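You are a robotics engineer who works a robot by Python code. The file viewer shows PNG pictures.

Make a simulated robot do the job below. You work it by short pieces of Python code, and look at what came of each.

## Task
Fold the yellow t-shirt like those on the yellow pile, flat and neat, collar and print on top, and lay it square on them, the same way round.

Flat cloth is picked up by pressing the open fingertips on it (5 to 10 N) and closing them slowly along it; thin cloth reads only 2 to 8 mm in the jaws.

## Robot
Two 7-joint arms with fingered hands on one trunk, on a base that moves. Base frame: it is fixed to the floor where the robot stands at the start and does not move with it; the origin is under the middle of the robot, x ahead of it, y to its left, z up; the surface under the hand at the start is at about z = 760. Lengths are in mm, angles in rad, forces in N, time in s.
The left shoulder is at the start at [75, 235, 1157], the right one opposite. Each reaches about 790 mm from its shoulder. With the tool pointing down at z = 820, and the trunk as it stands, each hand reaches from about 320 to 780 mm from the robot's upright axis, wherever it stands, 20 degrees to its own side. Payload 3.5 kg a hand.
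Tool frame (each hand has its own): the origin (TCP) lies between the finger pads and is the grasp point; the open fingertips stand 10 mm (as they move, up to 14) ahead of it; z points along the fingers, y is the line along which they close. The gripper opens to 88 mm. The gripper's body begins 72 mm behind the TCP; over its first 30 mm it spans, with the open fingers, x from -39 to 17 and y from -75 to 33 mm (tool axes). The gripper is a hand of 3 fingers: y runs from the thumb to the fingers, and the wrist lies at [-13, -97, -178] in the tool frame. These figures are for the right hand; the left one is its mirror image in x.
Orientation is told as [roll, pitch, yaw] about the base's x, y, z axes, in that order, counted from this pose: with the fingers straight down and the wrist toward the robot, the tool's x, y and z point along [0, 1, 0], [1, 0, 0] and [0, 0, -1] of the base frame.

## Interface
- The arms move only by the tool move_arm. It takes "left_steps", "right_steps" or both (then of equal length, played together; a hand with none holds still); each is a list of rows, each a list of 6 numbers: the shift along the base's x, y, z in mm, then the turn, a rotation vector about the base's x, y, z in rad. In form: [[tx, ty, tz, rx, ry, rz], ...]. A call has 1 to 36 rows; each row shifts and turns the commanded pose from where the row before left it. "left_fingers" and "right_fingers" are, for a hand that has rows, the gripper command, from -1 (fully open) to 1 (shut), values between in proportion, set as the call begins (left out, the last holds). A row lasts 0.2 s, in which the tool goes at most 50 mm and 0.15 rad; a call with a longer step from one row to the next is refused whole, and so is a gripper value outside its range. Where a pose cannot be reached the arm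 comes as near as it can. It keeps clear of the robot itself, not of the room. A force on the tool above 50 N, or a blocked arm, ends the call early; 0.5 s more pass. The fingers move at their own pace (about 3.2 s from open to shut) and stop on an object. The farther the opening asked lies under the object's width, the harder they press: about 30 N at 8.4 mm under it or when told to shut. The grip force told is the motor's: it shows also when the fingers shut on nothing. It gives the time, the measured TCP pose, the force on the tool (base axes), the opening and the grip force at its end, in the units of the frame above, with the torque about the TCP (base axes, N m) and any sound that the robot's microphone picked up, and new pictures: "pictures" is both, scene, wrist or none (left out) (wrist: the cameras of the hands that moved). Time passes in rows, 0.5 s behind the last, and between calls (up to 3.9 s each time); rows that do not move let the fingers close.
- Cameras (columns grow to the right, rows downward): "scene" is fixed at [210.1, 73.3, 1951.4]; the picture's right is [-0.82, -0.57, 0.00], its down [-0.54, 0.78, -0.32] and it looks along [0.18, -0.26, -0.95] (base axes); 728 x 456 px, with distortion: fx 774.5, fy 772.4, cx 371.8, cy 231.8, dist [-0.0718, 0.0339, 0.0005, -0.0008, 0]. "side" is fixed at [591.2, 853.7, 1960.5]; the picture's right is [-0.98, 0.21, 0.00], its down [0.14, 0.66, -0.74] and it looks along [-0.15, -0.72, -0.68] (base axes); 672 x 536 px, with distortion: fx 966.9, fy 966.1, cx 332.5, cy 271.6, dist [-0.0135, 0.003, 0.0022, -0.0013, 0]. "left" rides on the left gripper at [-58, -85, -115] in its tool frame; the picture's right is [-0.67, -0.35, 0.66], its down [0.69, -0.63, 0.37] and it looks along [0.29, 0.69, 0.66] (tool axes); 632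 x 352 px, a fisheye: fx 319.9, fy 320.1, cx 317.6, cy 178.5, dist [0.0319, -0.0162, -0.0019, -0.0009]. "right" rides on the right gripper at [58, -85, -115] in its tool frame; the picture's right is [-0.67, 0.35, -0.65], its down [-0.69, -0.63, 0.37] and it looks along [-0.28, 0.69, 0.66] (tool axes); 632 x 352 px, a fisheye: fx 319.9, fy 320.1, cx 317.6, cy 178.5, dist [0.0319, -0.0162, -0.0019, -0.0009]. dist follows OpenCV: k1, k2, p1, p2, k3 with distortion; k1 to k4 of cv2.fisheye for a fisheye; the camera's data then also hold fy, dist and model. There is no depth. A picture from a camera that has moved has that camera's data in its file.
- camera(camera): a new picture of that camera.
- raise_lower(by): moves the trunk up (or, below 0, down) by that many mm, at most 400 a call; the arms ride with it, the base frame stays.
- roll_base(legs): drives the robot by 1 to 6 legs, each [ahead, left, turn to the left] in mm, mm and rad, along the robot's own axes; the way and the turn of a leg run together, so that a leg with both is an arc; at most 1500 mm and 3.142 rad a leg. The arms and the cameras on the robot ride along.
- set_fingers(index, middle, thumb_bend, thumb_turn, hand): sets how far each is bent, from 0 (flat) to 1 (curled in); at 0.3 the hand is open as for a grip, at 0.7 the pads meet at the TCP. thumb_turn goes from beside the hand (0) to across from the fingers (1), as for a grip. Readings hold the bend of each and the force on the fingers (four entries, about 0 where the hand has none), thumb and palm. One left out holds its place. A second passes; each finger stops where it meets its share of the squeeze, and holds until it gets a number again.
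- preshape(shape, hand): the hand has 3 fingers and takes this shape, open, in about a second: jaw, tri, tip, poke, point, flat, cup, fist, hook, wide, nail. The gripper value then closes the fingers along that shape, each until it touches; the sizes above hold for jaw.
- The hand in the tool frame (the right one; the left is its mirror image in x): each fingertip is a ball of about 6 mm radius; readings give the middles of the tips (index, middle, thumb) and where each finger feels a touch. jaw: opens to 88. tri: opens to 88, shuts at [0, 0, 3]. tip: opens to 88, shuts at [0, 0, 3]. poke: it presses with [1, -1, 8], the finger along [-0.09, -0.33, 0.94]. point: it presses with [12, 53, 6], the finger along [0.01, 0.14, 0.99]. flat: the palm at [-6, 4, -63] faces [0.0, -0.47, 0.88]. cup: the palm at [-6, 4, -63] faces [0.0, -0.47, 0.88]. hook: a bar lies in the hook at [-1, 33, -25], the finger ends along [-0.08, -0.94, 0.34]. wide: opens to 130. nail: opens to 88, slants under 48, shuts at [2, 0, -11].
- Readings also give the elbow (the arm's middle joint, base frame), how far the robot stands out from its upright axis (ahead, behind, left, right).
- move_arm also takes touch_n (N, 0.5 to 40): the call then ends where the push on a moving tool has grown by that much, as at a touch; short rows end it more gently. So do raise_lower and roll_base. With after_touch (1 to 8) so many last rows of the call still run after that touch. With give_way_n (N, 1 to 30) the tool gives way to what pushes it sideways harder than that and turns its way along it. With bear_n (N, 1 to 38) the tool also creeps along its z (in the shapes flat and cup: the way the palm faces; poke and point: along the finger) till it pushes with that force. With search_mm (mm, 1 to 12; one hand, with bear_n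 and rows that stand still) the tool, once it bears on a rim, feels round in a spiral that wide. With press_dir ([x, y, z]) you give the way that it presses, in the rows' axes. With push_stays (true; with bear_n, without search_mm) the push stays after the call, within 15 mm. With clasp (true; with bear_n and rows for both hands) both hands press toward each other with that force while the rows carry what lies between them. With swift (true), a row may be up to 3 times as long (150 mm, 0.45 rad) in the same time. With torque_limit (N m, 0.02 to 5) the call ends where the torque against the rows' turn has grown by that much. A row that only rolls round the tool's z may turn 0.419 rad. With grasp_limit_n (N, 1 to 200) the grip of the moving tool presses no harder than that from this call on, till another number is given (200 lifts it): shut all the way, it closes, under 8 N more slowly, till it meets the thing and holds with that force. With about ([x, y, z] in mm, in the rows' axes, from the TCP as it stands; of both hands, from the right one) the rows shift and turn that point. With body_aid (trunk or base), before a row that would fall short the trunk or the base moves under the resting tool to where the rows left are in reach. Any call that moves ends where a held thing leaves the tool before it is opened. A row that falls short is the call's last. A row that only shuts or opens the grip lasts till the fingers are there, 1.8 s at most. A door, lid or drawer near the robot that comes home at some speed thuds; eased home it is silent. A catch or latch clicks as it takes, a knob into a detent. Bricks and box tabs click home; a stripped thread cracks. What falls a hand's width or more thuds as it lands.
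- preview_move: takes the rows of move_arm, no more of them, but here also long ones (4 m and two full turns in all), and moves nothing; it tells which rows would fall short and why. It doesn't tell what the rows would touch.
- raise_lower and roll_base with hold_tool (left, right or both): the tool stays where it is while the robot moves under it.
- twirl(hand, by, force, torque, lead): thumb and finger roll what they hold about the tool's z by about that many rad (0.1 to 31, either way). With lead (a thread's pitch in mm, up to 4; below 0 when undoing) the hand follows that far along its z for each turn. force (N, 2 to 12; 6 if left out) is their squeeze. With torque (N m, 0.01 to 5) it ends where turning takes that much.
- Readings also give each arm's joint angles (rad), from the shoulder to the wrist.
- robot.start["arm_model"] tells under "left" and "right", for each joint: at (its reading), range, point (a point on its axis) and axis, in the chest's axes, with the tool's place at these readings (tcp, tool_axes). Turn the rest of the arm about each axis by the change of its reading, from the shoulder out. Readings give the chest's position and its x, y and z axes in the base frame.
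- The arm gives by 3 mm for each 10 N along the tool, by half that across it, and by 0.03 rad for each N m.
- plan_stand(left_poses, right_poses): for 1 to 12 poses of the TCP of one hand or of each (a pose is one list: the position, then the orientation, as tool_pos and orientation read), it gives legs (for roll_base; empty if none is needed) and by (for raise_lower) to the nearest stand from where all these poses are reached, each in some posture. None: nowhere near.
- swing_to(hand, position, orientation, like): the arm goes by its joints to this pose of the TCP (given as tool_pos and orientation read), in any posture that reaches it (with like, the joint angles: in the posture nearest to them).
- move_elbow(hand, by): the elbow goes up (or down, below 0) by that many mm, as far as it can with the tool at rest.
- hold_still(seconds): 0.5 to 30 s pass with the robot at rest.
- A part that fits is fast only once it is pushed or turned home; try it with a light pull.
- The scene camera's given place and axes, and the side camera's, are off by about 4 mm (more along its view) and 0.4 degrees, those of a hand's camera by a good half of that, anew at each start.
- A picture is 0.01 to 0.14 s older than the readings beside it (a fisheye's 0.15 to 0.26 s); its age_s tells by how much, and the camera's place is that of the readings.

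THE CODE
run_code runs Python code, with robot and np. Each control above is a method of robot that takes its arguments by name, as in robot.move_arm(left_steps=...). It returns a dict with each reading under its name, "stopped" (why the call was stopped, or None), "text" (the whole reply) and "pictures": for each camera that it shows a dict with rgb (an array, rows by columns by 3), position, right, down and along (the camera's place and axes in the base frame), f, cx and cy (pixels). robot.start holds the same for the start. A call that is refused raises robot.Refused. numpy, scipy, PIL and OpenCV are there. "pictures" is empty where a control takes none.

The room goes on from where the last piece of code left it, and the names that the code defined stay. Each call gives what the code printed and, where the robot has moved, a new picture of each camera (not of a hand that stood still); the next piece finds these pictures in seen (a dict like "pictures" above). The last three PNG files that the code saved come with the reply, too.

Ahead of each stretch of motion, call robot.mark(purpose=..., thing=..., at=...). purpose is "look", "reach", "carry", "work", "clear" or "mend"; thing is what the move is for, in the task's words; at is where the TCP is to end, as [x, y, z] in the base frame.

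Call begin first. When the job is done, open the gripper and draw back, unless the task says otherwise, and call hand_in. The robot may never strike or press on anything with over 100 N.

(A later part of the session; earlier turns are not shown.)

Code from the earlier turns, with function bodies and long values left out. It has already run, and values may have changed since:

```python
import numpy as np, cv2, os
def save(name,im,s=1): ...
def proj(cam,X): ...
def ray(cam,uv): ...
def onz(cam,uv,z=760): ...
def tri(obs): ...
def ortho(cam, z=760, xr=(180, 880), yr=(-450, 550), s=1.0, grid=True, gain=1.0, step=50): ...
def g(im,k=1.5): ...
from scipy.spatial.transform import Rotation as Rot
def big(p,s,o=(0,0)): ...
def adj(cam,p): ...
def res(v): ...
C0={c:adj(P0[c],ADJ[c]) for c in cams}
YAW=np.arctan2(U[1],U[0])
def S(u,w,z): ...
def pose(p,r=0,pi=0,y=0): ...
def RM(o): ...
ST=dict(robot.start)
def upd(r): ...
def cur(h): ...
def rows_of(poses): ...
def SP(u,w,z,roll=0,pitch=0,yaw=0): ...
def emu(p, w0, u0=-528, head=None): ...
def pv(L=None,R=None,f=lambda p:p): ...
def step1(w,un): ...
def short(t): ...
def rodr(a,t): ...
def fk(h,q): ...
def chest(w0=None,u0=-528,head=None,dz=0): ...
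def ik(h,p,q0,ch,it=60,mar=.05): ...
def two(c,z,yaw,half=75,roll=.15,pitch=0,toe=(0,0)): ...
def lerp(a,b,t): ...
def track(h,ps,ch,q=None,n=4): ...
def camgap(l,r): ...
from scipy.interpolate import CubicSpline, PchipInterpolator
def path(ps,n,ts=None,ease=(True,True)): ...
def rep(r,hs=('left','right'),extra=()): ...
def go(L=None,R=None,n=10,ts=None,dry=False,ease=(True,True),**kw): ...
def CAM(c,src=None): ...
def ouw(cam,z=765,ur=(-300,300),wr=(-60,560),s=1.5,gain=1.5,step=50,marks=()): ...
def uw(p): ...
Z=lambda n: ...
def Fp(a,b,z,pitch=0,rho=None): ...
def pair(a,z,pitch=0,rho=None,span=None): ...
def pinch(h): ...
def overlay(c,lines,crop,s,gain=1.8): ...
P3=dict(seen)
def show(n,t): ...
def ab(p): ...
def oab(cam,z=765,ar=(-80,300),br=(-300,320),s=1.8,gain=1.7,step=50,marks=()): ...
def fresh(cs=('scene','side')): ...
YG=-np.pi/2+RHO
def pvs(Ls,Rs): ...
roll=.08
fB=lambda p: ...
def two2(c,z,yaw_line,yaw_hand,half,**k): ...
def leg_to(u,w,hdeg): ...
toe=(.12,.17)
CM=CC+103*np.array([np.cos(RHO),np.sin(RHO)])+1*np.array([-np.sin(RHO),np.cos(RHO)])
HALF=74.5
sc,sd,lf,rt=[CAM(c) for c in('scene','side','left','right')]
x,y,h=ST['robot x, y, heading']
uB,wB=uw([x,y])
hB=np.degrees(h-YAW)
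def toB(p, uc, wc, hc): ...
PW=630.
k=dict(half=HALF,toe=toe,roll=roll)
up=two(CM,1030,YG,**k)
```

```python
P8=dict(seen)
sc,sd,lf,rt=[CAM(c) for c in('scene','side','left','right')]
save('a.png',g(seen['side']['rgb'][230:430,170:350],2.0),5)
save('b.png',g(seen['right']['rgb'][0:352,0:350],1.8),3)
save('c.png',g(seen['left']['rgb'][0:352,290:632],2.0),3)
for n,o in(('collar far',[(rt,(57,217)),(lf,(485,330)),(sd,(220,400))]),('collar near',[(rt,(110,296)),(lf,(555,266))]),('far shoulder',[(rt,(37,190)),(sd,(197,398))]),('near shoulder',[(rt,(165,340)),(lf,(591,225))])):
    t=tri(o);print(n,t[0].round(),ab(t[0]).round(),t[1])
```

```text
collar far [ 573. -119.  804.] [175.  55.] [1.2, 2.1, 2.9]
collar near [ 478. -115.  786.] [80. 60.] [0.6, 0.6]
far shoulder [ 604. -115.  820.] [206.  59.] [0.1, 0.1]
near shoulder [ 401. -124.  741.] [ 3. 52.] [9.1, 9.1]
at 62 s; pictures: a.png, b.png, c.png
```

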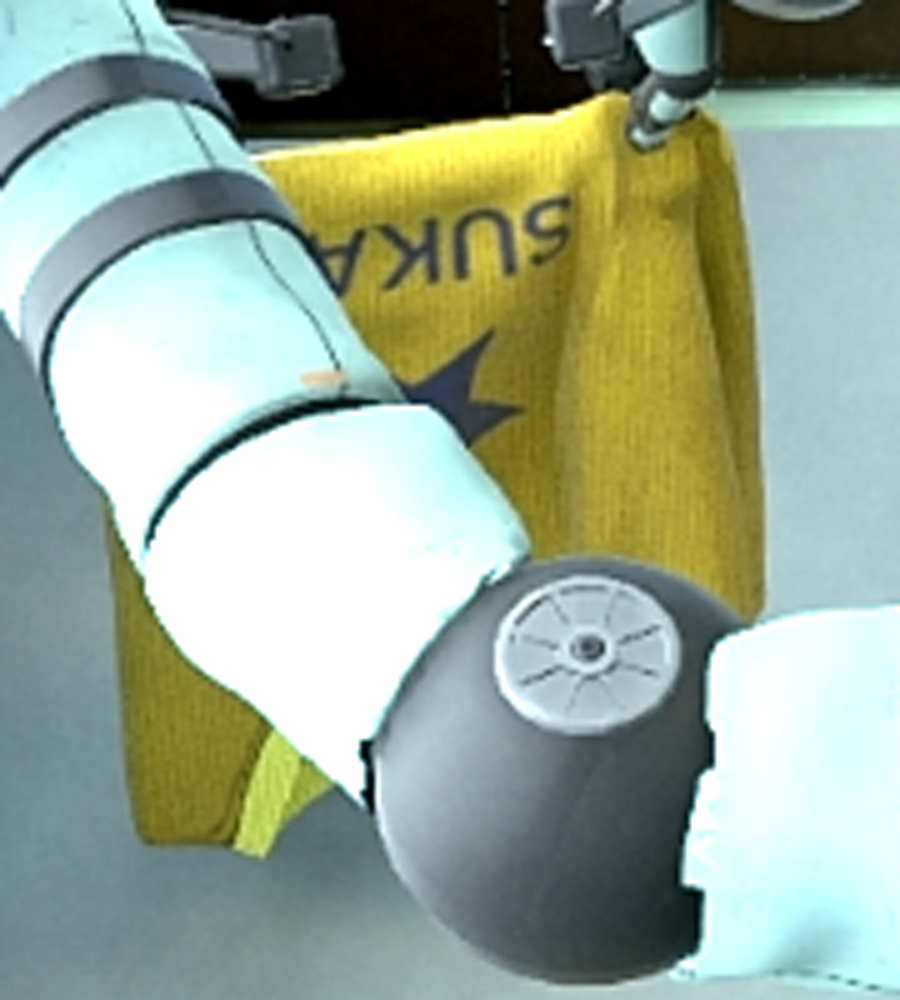

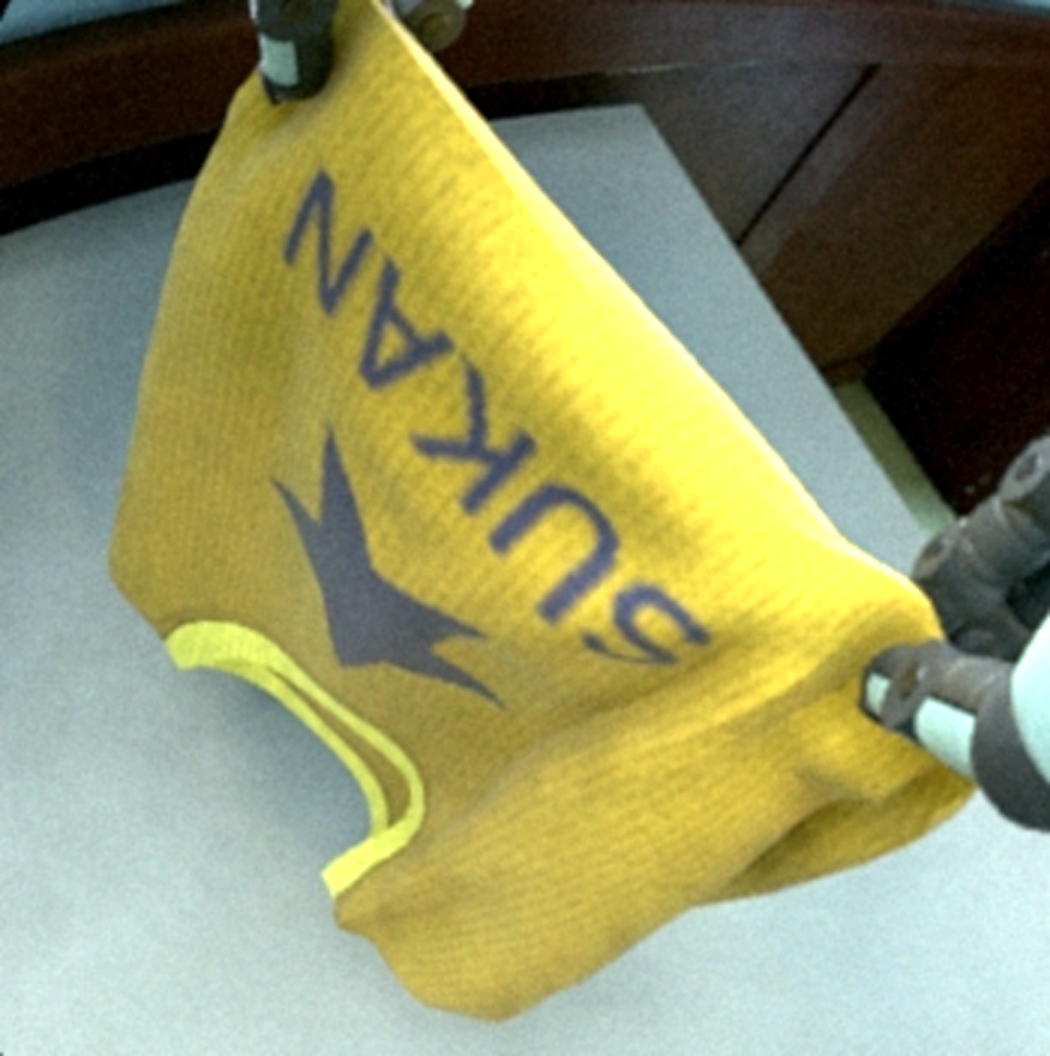

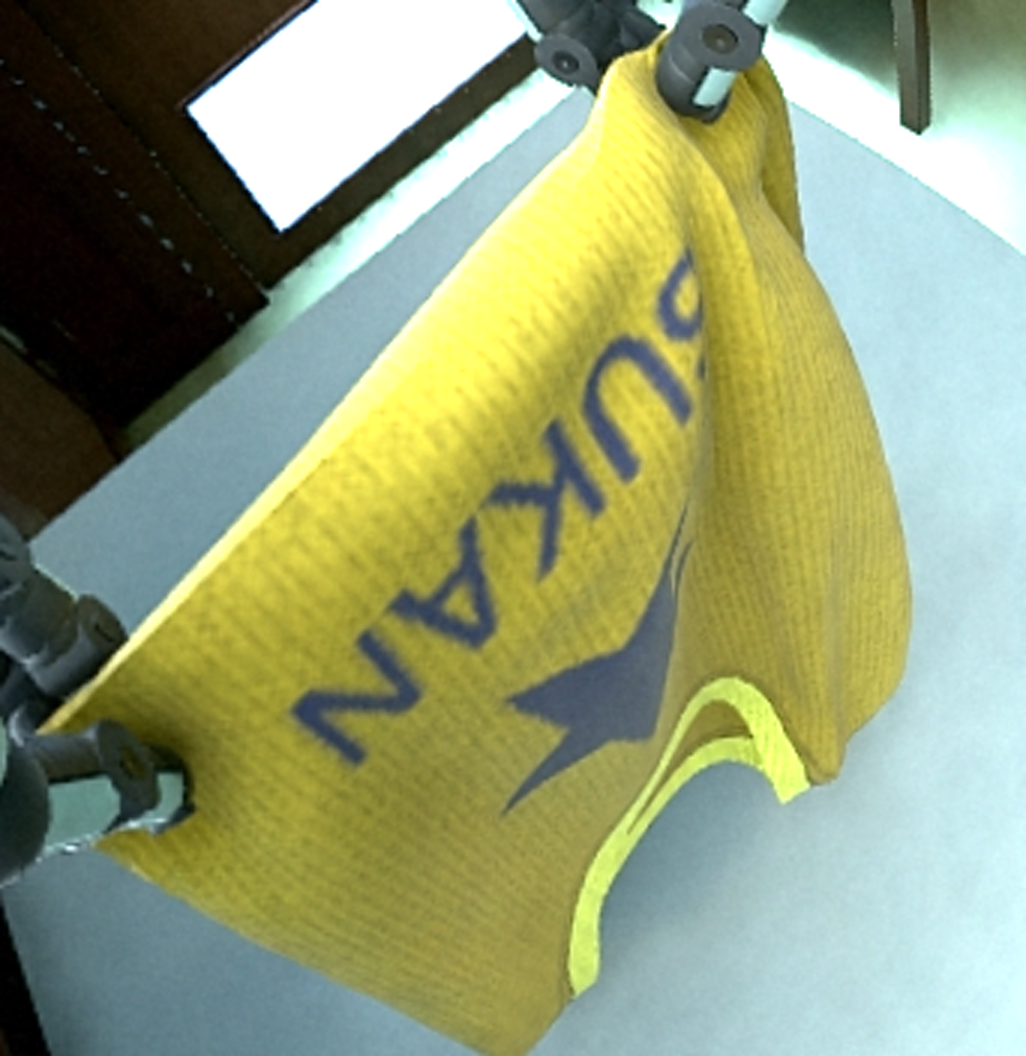

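```python
for uc,wc,hc in((-551,466,8),(-540,480,9),(-540,520,6),(-540,520,9),(-535,550,4),(-550,550,4)):
  for u0,p0 in((-235,.35),(-220,.2)):
    s2=[two((u0,PW),1100,0,pitch=p0,**k),two((u0,PW),1045,0,pitch=p0,**k),two((-65,PW),940,0,pitch=.4,**k),two((52,PW),855,0,pitch=.55,**k),two((65,PW),890,0,pitch=.5,**k)]
    print(uc,wc,hc,u0,pvs([toB(s[0],uc,wc,hc) for s in s2],[toB(s[1],uc,wc,hc) for s in s2]))
```

```text
-551 466 8 -235 every row is in reach
-551 466 8 -220 every row is in reach
-540 480 9 -235 every row is in reach
-540 480 9 -220 every row is in reach
-540 520 6 -235 every row is in reach
-540 520 6 -220 left: row 2 (row 2: joint 4 at its end; short by 24.0 mm and 0.0 rad; another posture of the ar
-540 520 9 -235 every row is in reach
-540 520 9 -220 every row is in reach
-535 550 4 -235 every row is in reach
-535 550 4 -220 left: row 2 (row 2: joint 4 at its end; short by 44.0 mm and 0.0 rad; another posture of the ar
-550 550 4 -235 every row is in reach
-550 550 4 -220 every row is in reach
at 64 s; pictures: scene, side
```

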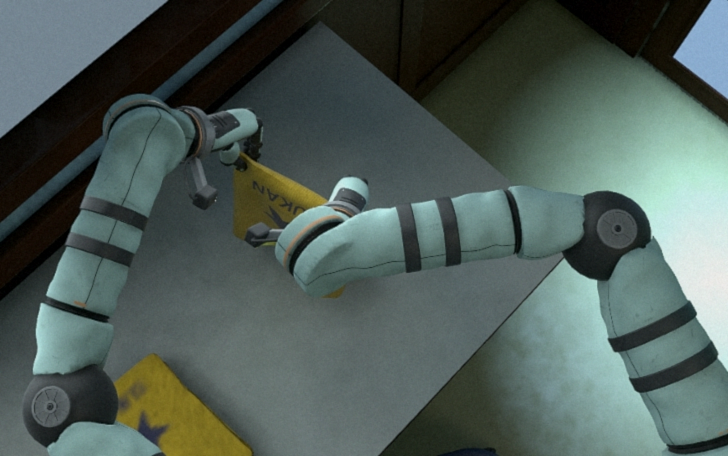

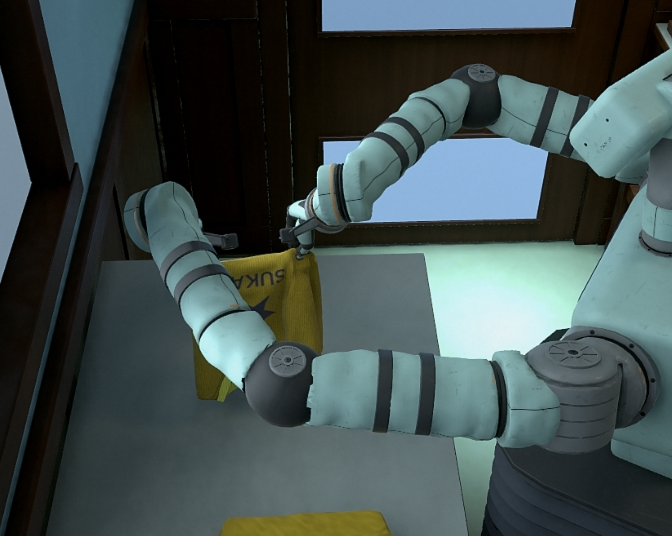

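```python
def pstate():
    l,r_=cur('left'),cur('right');c=uw((l[:3]+r_[:3])/2);d=uw(l[:3])-uw(r_[:3])
    return c,(l[2]+r_[2])/2,np.arctan2(-d[0],d[1]),np.linalg.norm(d)/2
def ppath(keys,n,ease=(True,True),kk=None):
    kk=k if kk is None else kk
    K=np.array(keys,float);d=np.linalg.norm(np.diff(K*[1,1,1,120,120],axis=0),axis=1);ts=np.r_[0,np.cumsum(d)];ts/=ts[-1]
    tt=(np.arange(n)+.5)/n;sp=np.ones(n)
    if ease[0]: sp*=np.sin(np.pi/2*np.minimum(1,tt/.25))
    if ease[1]: sp*=np.sin(np.pi/2*np.minimum(1,(1-tt)/.25))
    s=np.r_[0,np.cumsum(sp)];s/=s[-1];Q=PchipInterpolator(ts,K)(s)
    PP=[two(q[:2],q[2],q[3],pitch=q[4],**kk) for q in Q[1:]]
    return rows_of([cur('left')]+[p[0] for p in PP]),rows_of([cur('right')]+[p[1] for p in PP])
def pgo(keys,n,dry=False,ease=(True,True),kk=None,**kw):
    Lr,Rr=ppath(keys,n,ease,kk)
    t=robot.preview_move(left_steps=Lr,right_steps=Rr)['text'];print(short(t),np.linalg.norm(np.array(Lr+Rr)[:,:3],axis=1).max().round(),np.linalg.norm(np.array(Lr+Rr)[:,3:],axis=1).max().round(2))
    if dry or 'every row' not in t: return None
    r=robot.move_arm(left_steps=Lr,right_steps=Rr,**kw);rep(r,extra=('elbow',));return r
SC=(-548,510,7)
tg=[toB(p,*SC) for p in two((-215,PW),1100,0,pitch=.3,**k)]
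c1=uw((tg[0][:3]+tg[1][:3])/2);y1=np.radians(hB-SC[2]);print(c1,np.degrees(y1))
c,z,yw,hf=pstate()
robot.mark(purpose='carry',thing='folded yellow t-shirt onto the yellow pile',at=two((35,PW),858,0,**k)[0][:3].tolist())
r=pgo([[*c,z,yw,0],[*((c+c1)/2),1080,(yw+y1)/2,.15],[*c1,1100,y1,.3]],18)
```

```text
[-216.10893167  351.19345688] -38.68375700753471
every row is in reach 21.0 0.05
t 67.6 stopped None
left uw [-169.6  409.1] ('tool_pos', [359.1, 10.2, 1099.9]) ('orientation', [-0.112, 0.293, -0.958]) ('wrist_force', [0.5, -1.4, -2.7]) ('width', 0.0) ('grasp_force', 29.8) ('elbow', [466.0, 331.0, 1291.0])
right uw [-263.8  292.5] ('tool_pos', [247.1, -89.4, 1100.5]) ('orientation', [0.134, 0.297, -0.665]) ('wrist_force', [1.3, -2.0, 2.4]) ('width', 4.1) ('grasp_force', 29.8) ('elbow', [60.0, -342.0, 1245.0])
left joints allow a turn about the tool's z of: [1.396, -1.396]
right joints allow a turn about the tool's z of: [0.873, -2.269]
at 68 s; pictures: scene, right, left, side
```

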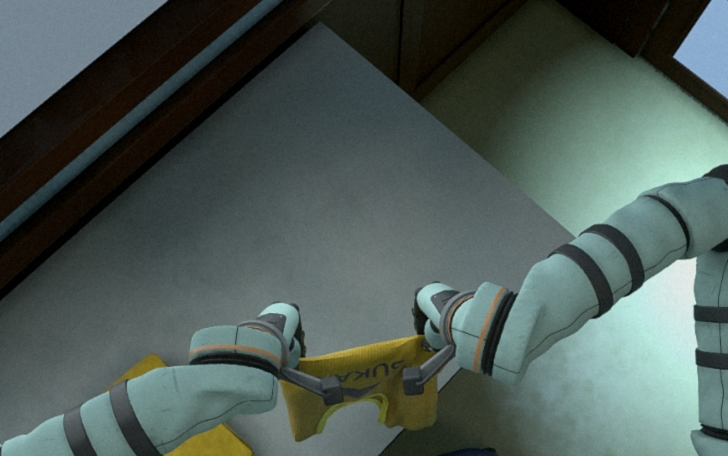

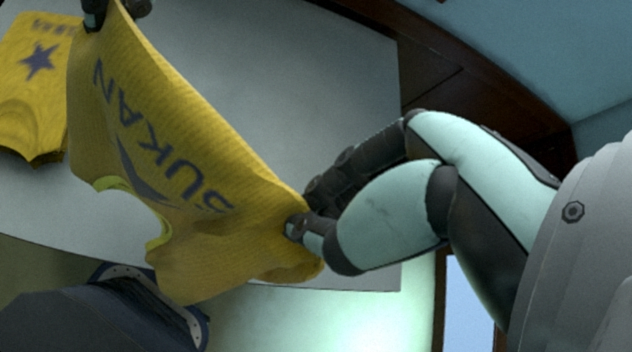

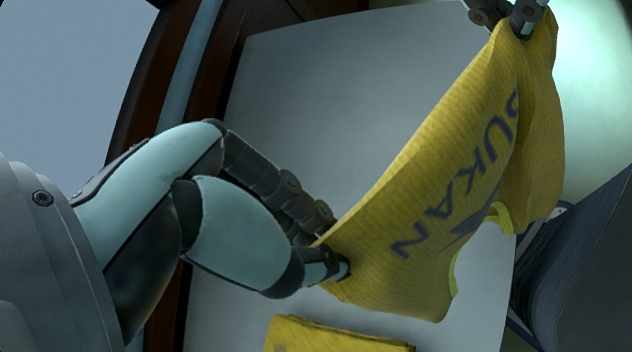

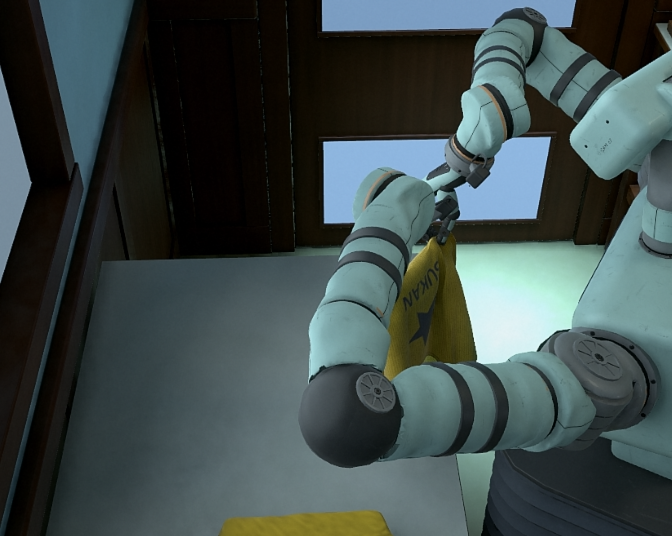

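```python
P9=dict(seen)
sc,sd,lf,rt=[CAM(c) for c in('scene','side','left','right')]
p=onz(C0['left'],big((650,860),2.5),0)[0];print('wall foot',p.round(),uw(p).round())
p=onz(P3['left'],big((10,1100),3.5,(280,0)),0)[0];print('wall foot',p.round(),uw(p).round())
for n,o in(('collar far',[(rt,(98,190)),(lf,(452,298)),(sc,(319,432))]),('collar near',[(rt,(146,250)),(lf,(508,236)),(sc,(383,423))]),('far shoulder',[(rt,(71,170)),(sc,(297,441)),(lf,(440,321))])):
    t=tri(o);q=uw(t[0])-c1;print(n,t[0].round(),(q@[np.cos(y1),np.sin(y1)]).round(),(q@[-np.sin(y1),np.cos(y1)]).round(),t[1])
save('a.png',np.hstack([ouw(rt,827,(-240,80),(490,770),2.4,gain=1.2),ouw(lf,827,(-240,80),(490,770),2.4)]))
save('b.png',g(seen['scene']['rgb'][300:456,250:480],2.0),5)
```

```text
wall foot [1041. 1250.    0.] [ 301. 1744.]
wall foot [1046. 1109.    0.] [ 329. 1606.]
collar far [315.  60. 876.] -66.0 74.0 [1.7, 4.5, 2.8]
collar near [251.  -1. 870.] -64.0 -14.0 [1.7, 1.7, 2.4]
far shoulder [327.  83. 907.] -76.0 99.0 [0.5, 0.7, 0.2]
at 68 s; pictures: a.png, b.png
```

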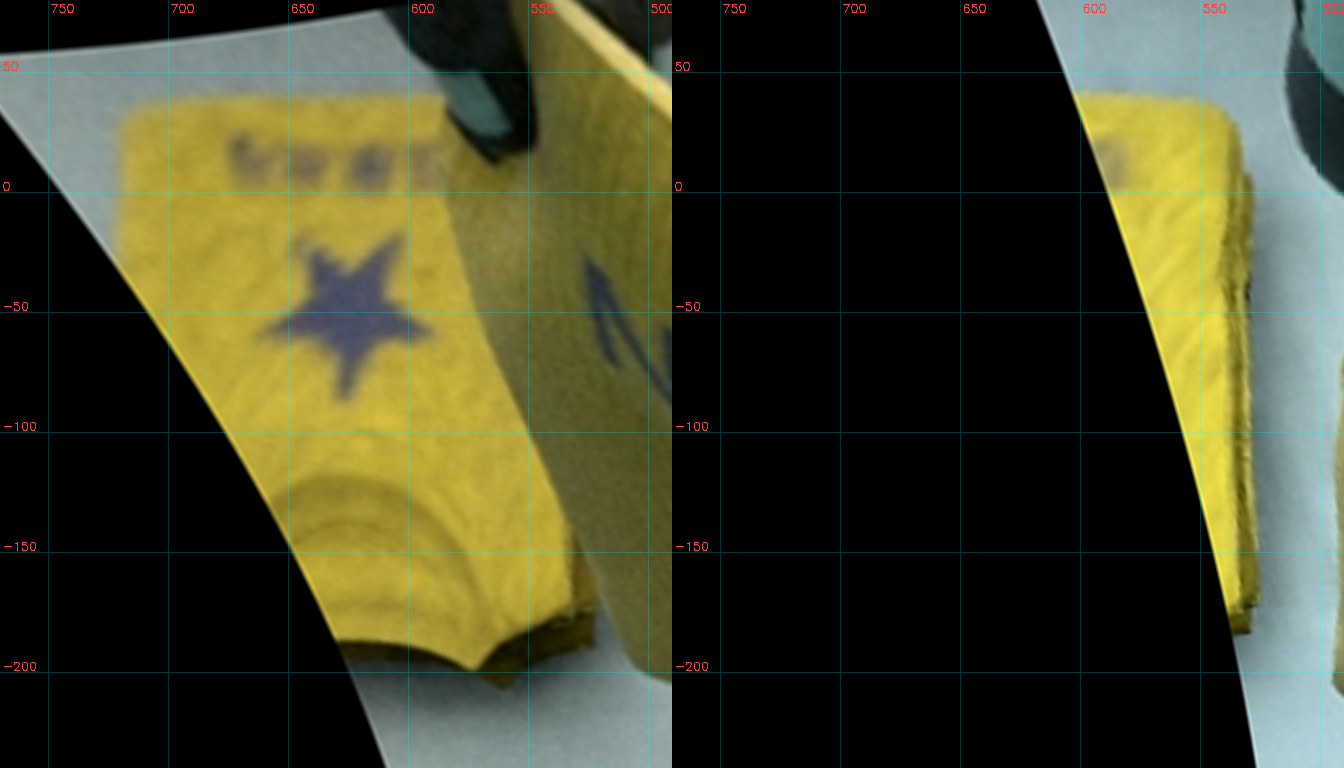

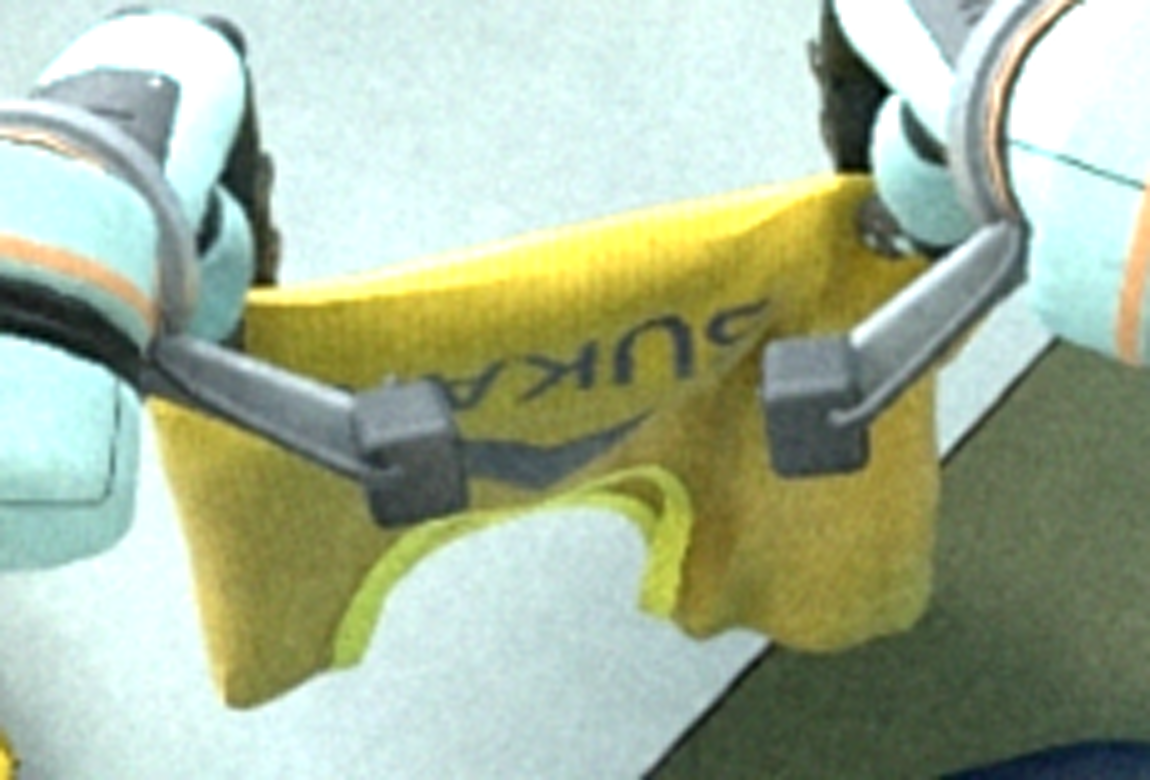

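```python
lg=leg_to(*SC);print(lg)
r=robot.roll_base(legs=[lg]);rep(r,extra=('elbow',))
print(uw(ST['robot x, y, heading']),np.degrees(ST['robot x, y, heading'][2]-YAW),pstate())
```

```text
[-6.620771358926783, 44.82166860738676, 0.6751589268229095]
t 70.6 stopped None
left uw [-212.1  693. ] ('tool_pos', [363.5, 297.3, 1100.0]) ('orientation', [-0.11, 0.295, -0.307]) ('wrist_force', [0.2, -0.8, -0.2]) ('width', 0.0) ('grasp_force', 29.6) ('elbow', [254.0, 618.0, 1291.0])
right uw [-215.5  543.3] ('tool_pos', [335.7, 150.1, 1100.4]) ('orientation', [0.134, 0.298, -0.012]) ('wrist_force', [2.6, 1.2, 2.7]) ('width', 3.7) ('grasp_force', 29.8) ('elbow', [340.0, -164.0, 1245.0])

[-541.40580974  507.18536698] 5.6157954554818845 (array([-213.82978763,  618.16121905]), np.float64(1100.2), np.float64(-0.022646056753536724), np.float64(74.90106808317223))
at 71 s; pictures: scene, right, left, side
```

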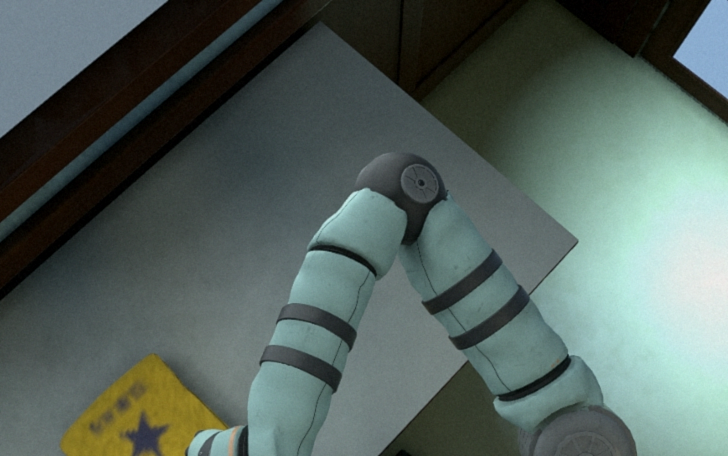

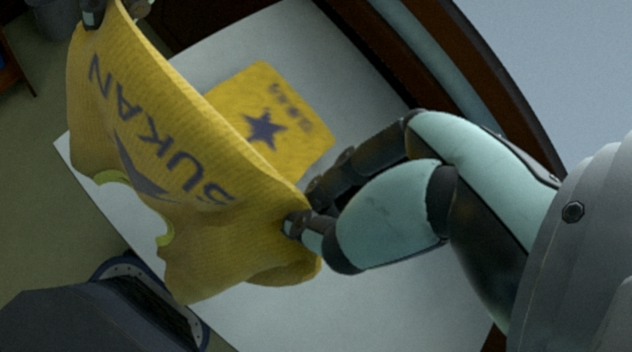

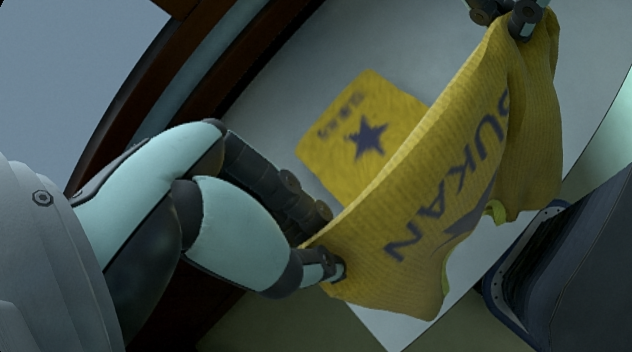

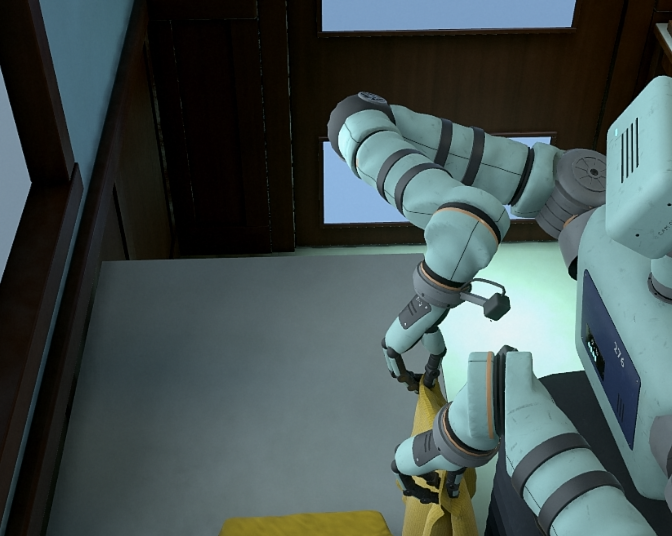

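```python
P10=dict(seen)
sc,sd,lf,rt=[CAM(c) for c in('scene','side','left','right')]
save('a.png',np.hstack([ouw(c,827,(-240,80),(500,760),2.0,gain=1.4,step=20) for c in(rt,lf,sc)]))
save('b.png',g(seen['side']['rgb'][350:536,360:520],2.0),5)
save('c.png',g(seen['right']['rgb'][0:352,30:360],1.8),3)
```

```text
at 71 s; pictures: a.png, b.png, c.png
```

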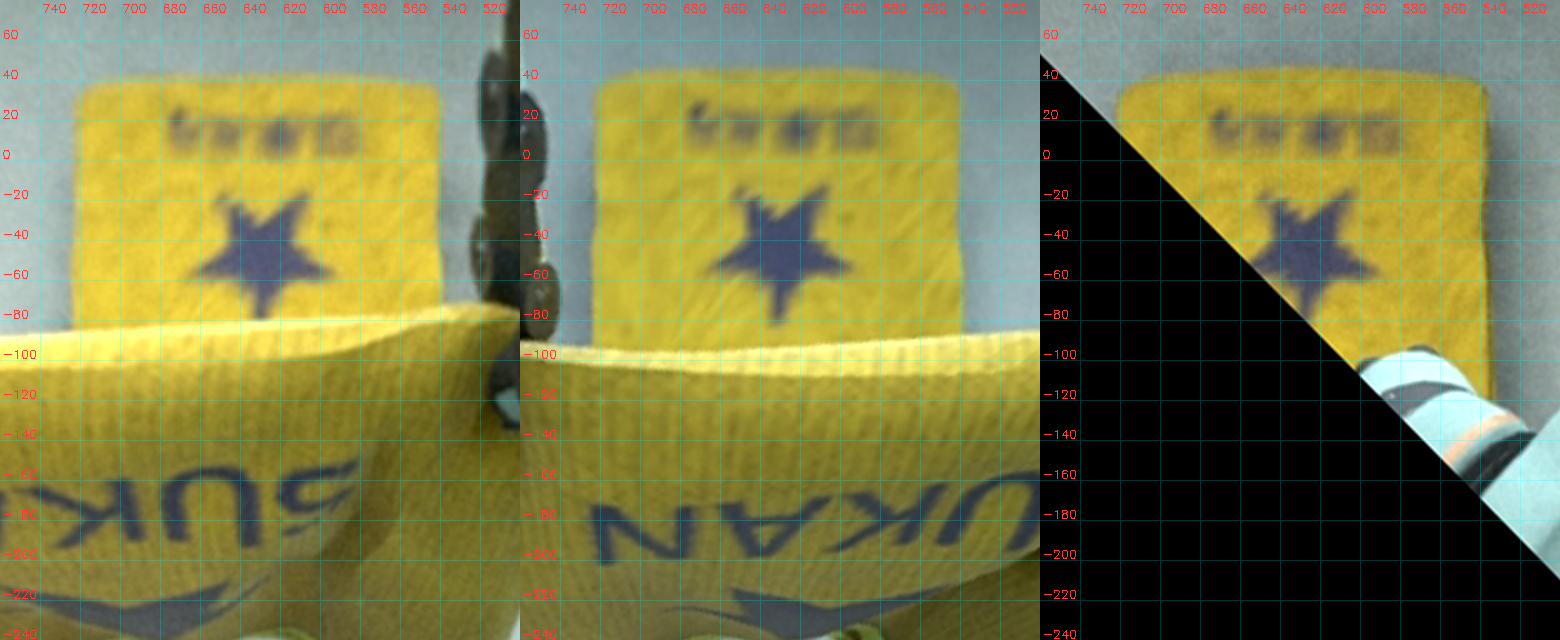

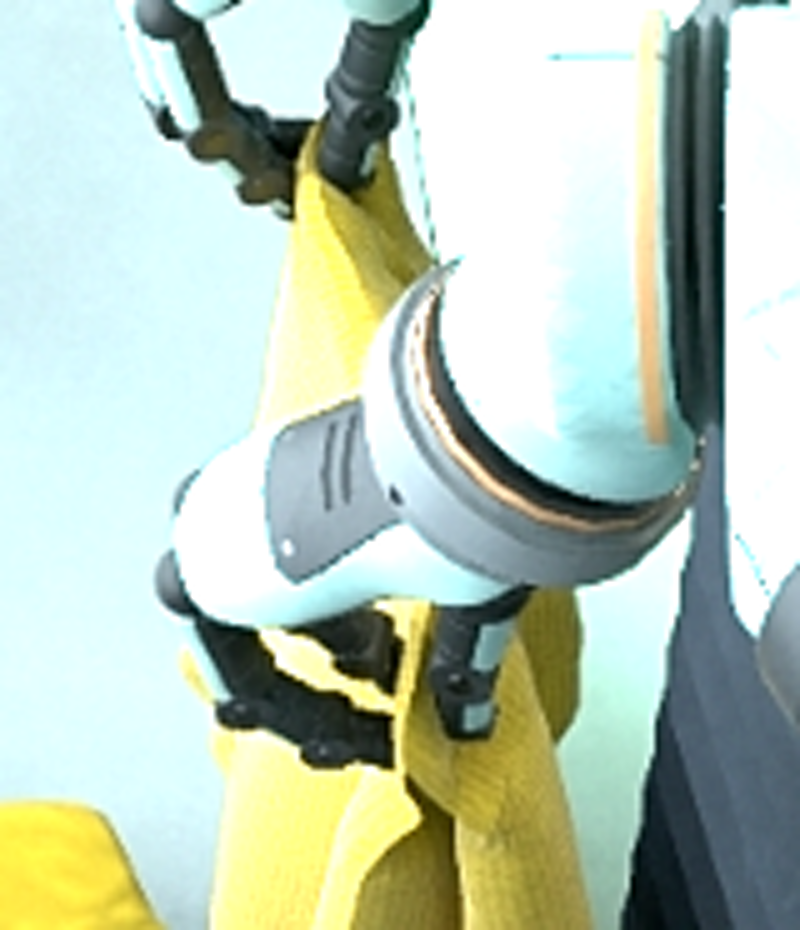

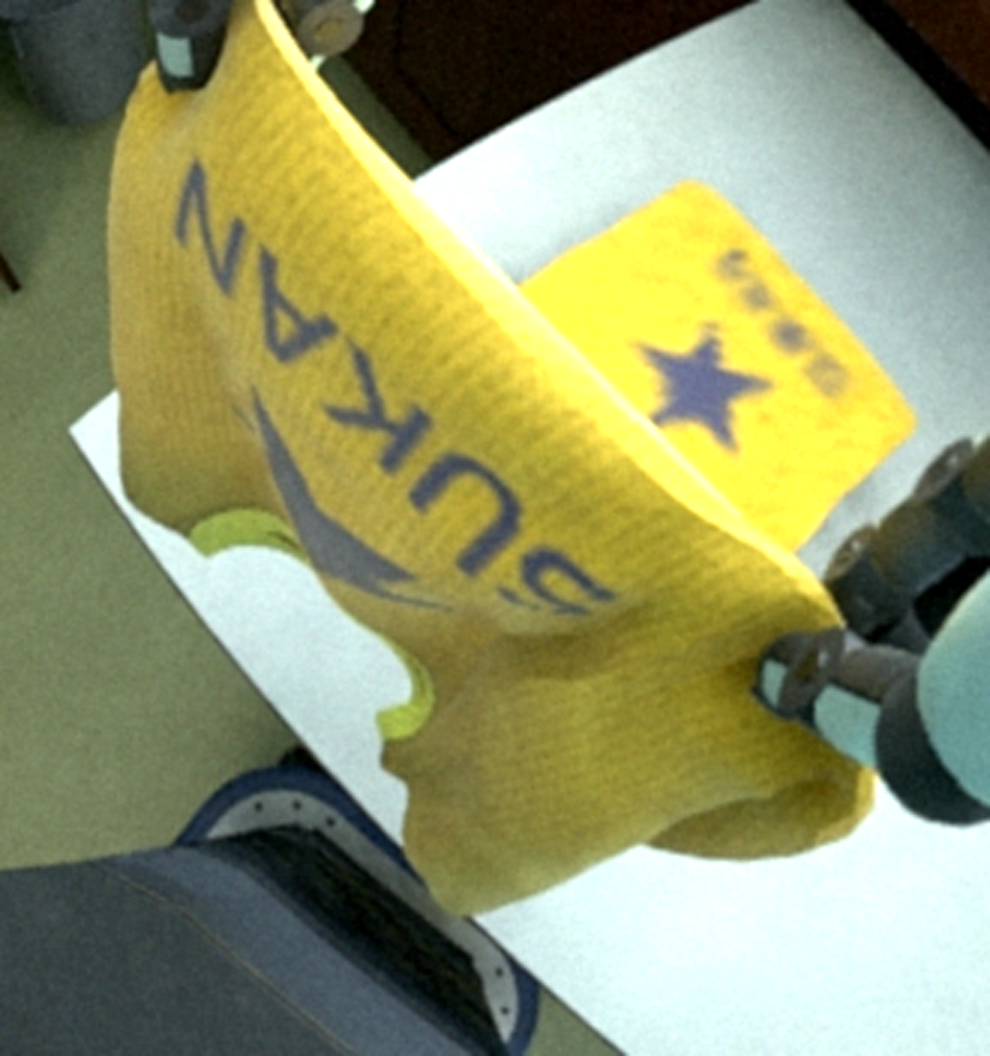

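```python
for px in((396,481),(402,535)):
    for z in(880,950): print(px,z,uw(onz(sd,px,z)[0]).round())
PW=630.5
c,z,yw,hf=pstate()
keys=[[*c,z,yw,.3],[-210,PW-2,1050,0,.3],[-165,PW,1003,0,.32],[-110,PW,950,0,.38]]
r=pgo(keys,14)
```

```text
(396, 481) 880 [-190.  529.]
(396, 481) 950 [-183.  578.]
(402, 535) 880 [-191.  611.]
(402, 535) 950 [-183.  654.]
every row is in reach 18.0 0.01
t 75.9 stopped None
left uw [-110.1  704.7] ('tool_pos', [466.1, 292.1, 949.9]) ('orientation', [-0.129, 0.377, -0.295]) ('wrist_force', [-0.1, -0.3, 0.8]) ('width', 0.0) ('grasp_force', 30.3) ('elbow', [325.0, 587.0, 1208.0])
right uw [-110.1  556.5] ('tool_pos', [441.9, 145.9, 950.2]) ('orientation', [0.15, 0.377, 0.021]) ('wrist_force', [1.4, 1.9, 2.3]) ('width', 3.7) ('grasp_force', 30.3) ('elbow', [343.0, -165.0, 1084.0])
left joints allow a turn about the tool's z of: [1.745, -1.745]
right joints allow a turn about the tool's z of: [1.396, -2.269]
at 76 s; pictures: scene, right, left, side
```

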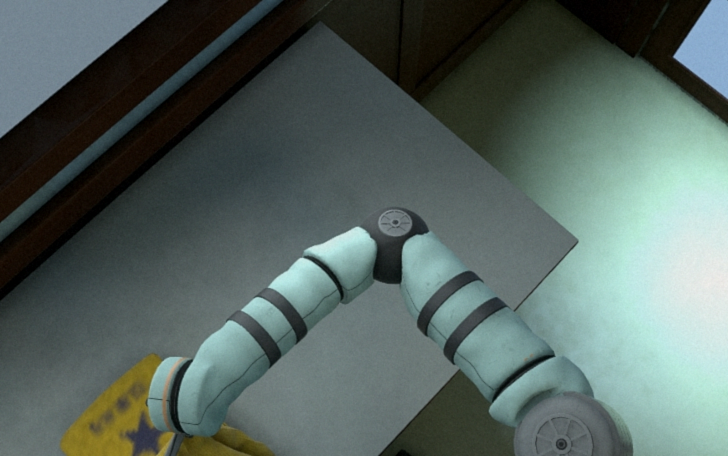

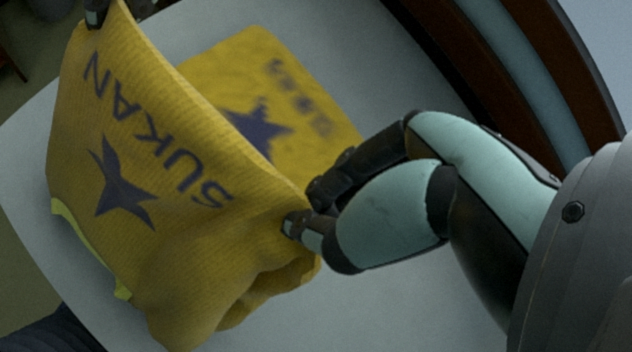

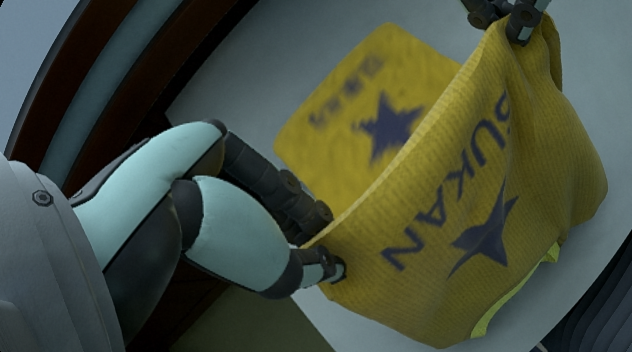

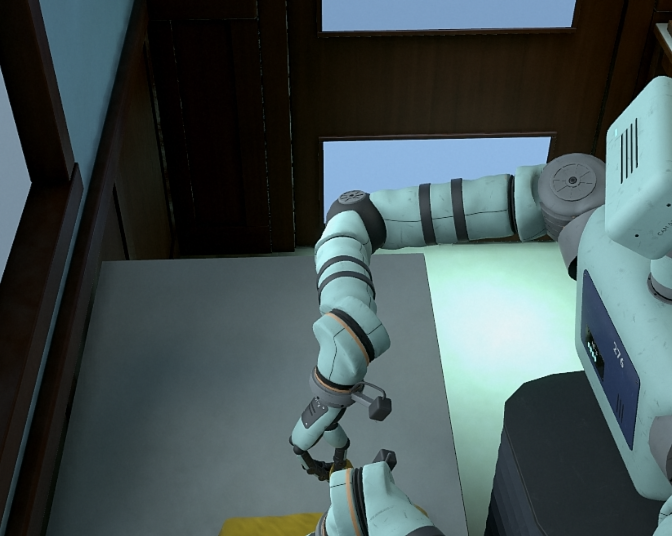

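```python
P11=dict(seen)
sc,sd,lf,rt=[CAM(c) for c in('scene','side','left','right')]
save('a.png',np.hstack([ouw(c,845,(-300,80),(470,790),1.6,gain=1.6,step=20) for c in(rt,lf,sc)]))
save('b.png',g(seen['right']['rgb'][0:352,30:380],2.0),3)
save('c.png',g(seen['left']['rgb'][0:352,270:632],2.0),3)
for n,o in(('collar left',[(rt,(52,212)),(lf,(473,338))]),('collar right',[(rt,(116,297)),(lf,(555,262))]),('star tip',[(rt,(96,216)),(lf,(507,266))])):
    t=tri(o);print(n,t[0].round(),uw(t[0]).round(),t[1])
```

```text
collar left [332. 329. 742.] [-248.  719.] [3.3, 3.3]
collar right [312. 215. 751.] [-249.  604.] [1.1, 1.1]
star tip [377. 252. 863.] [-192.  650.] [0.3, 0.3]
at 76 s; pictures: a.png, b.png, c.png
```

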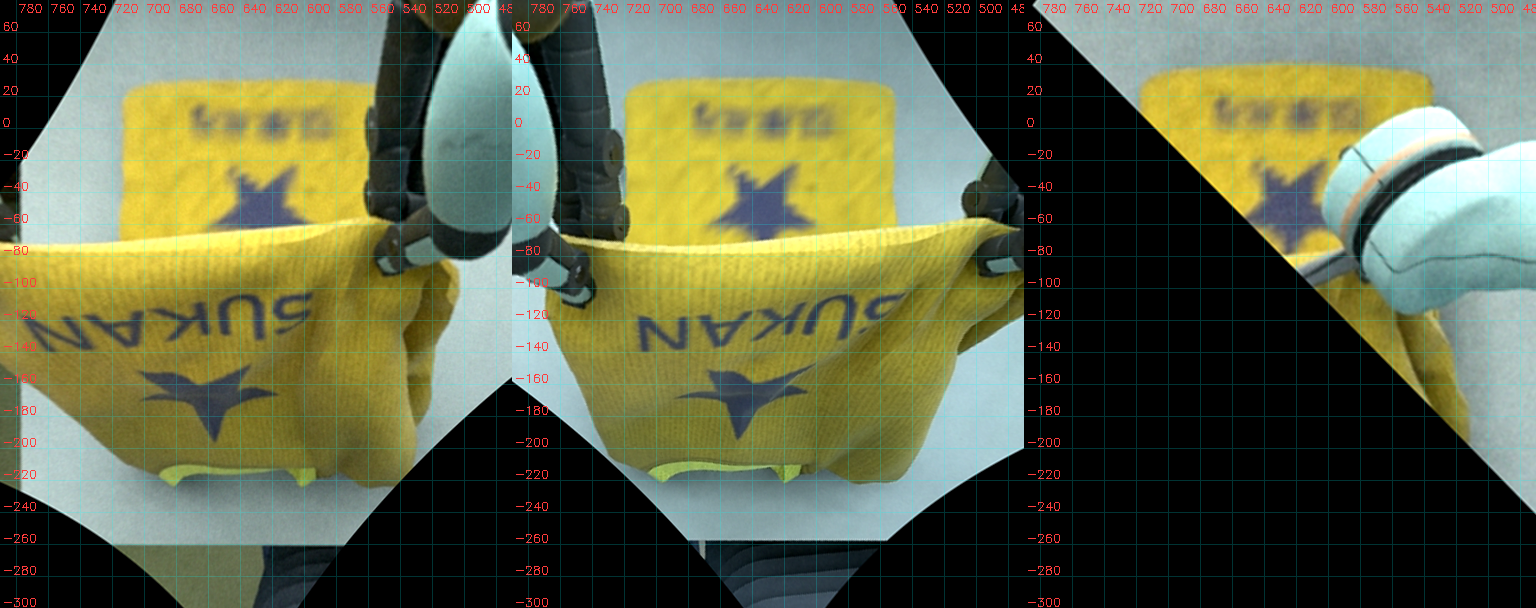

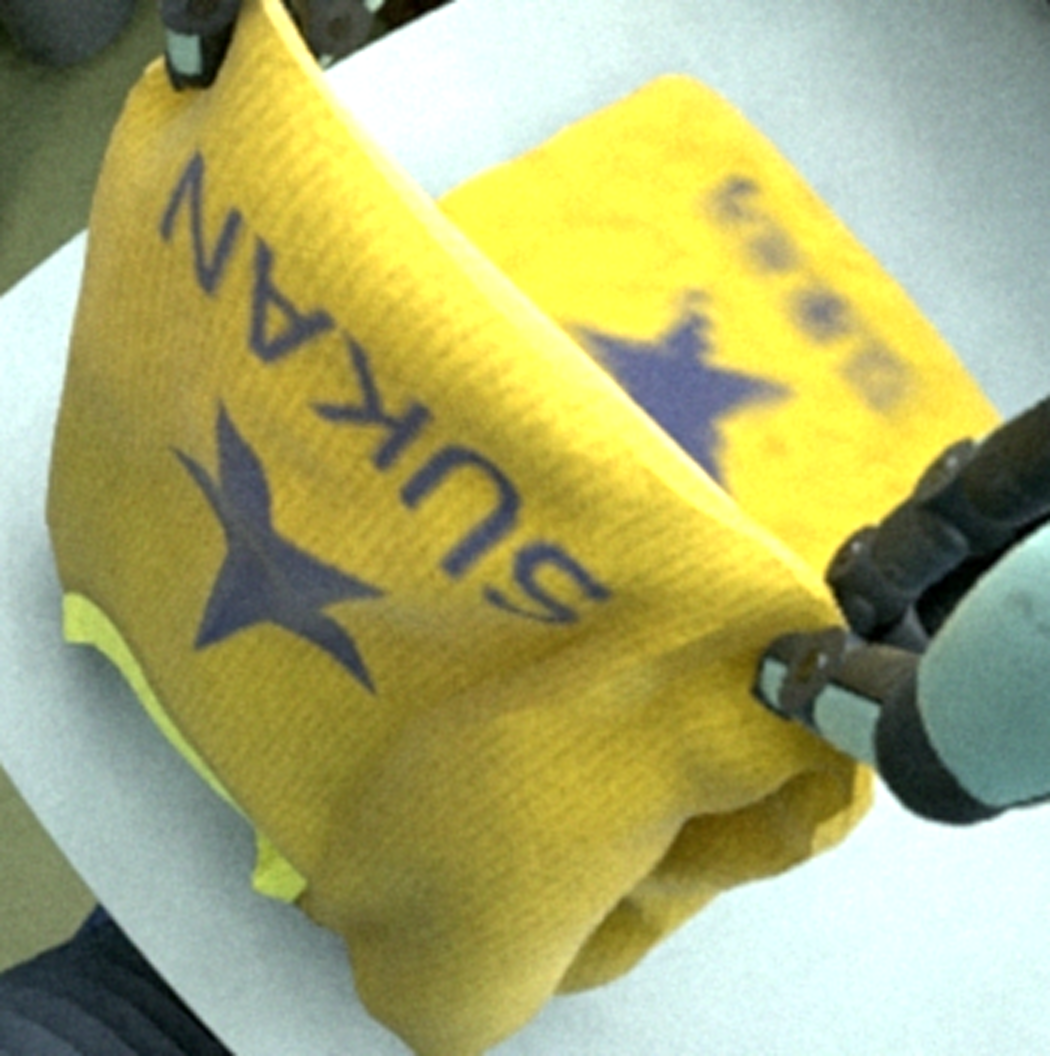

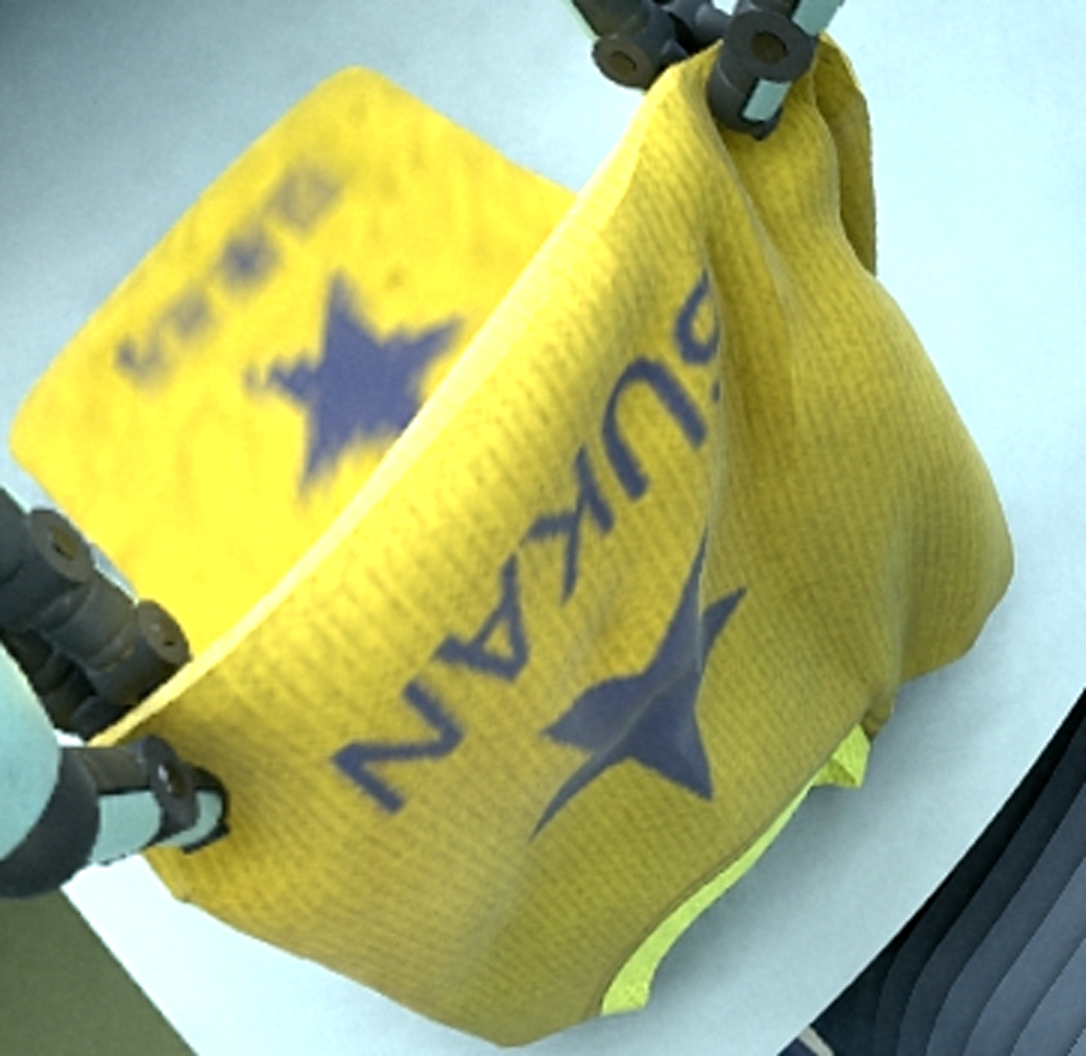

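```python
c,z,yw,hf=pstate()
keys=[[*c,z,yw,.38],[-55,PW-3,905,0,.46],[-10,PW-3,875,0,.52],[22,PW-1,858,0,.55]]
r=pgo(keys,14)
```

```text
every row is in reach 14.0 0.02
t 82.2 stopped None
left uw [ 22.4 704.6] ('tool_pos', [596.8, 270.4, 857.8]) ('orientation', [-0.154, 0.544, -0.302]) ('wrist_force', [0.0, -0.6, -0.6]) ('width', 0.0) ('grasp_force', 30.0) ('elbow', [386.0, 473.0, 1127.0])
right uw [ 23.1 555.3] ('tool_pos', [573.1, 123.0, 857.4]) ('orientation', [0.18, 0.536, 0.028]) ('wrist_force', [0.2, -0.3, 1.7]) ('width', 0.0) ('grasp_force', 29.7) ('elbow', [346.0, -95.0, 1049.1])
left joints allow a turn about the tool's z of: [0.873, -1.222]
right joints allow a turn about the tool's z of: [0.698, -1.047]
at 82 s; pictures: scene, right, left, side
```

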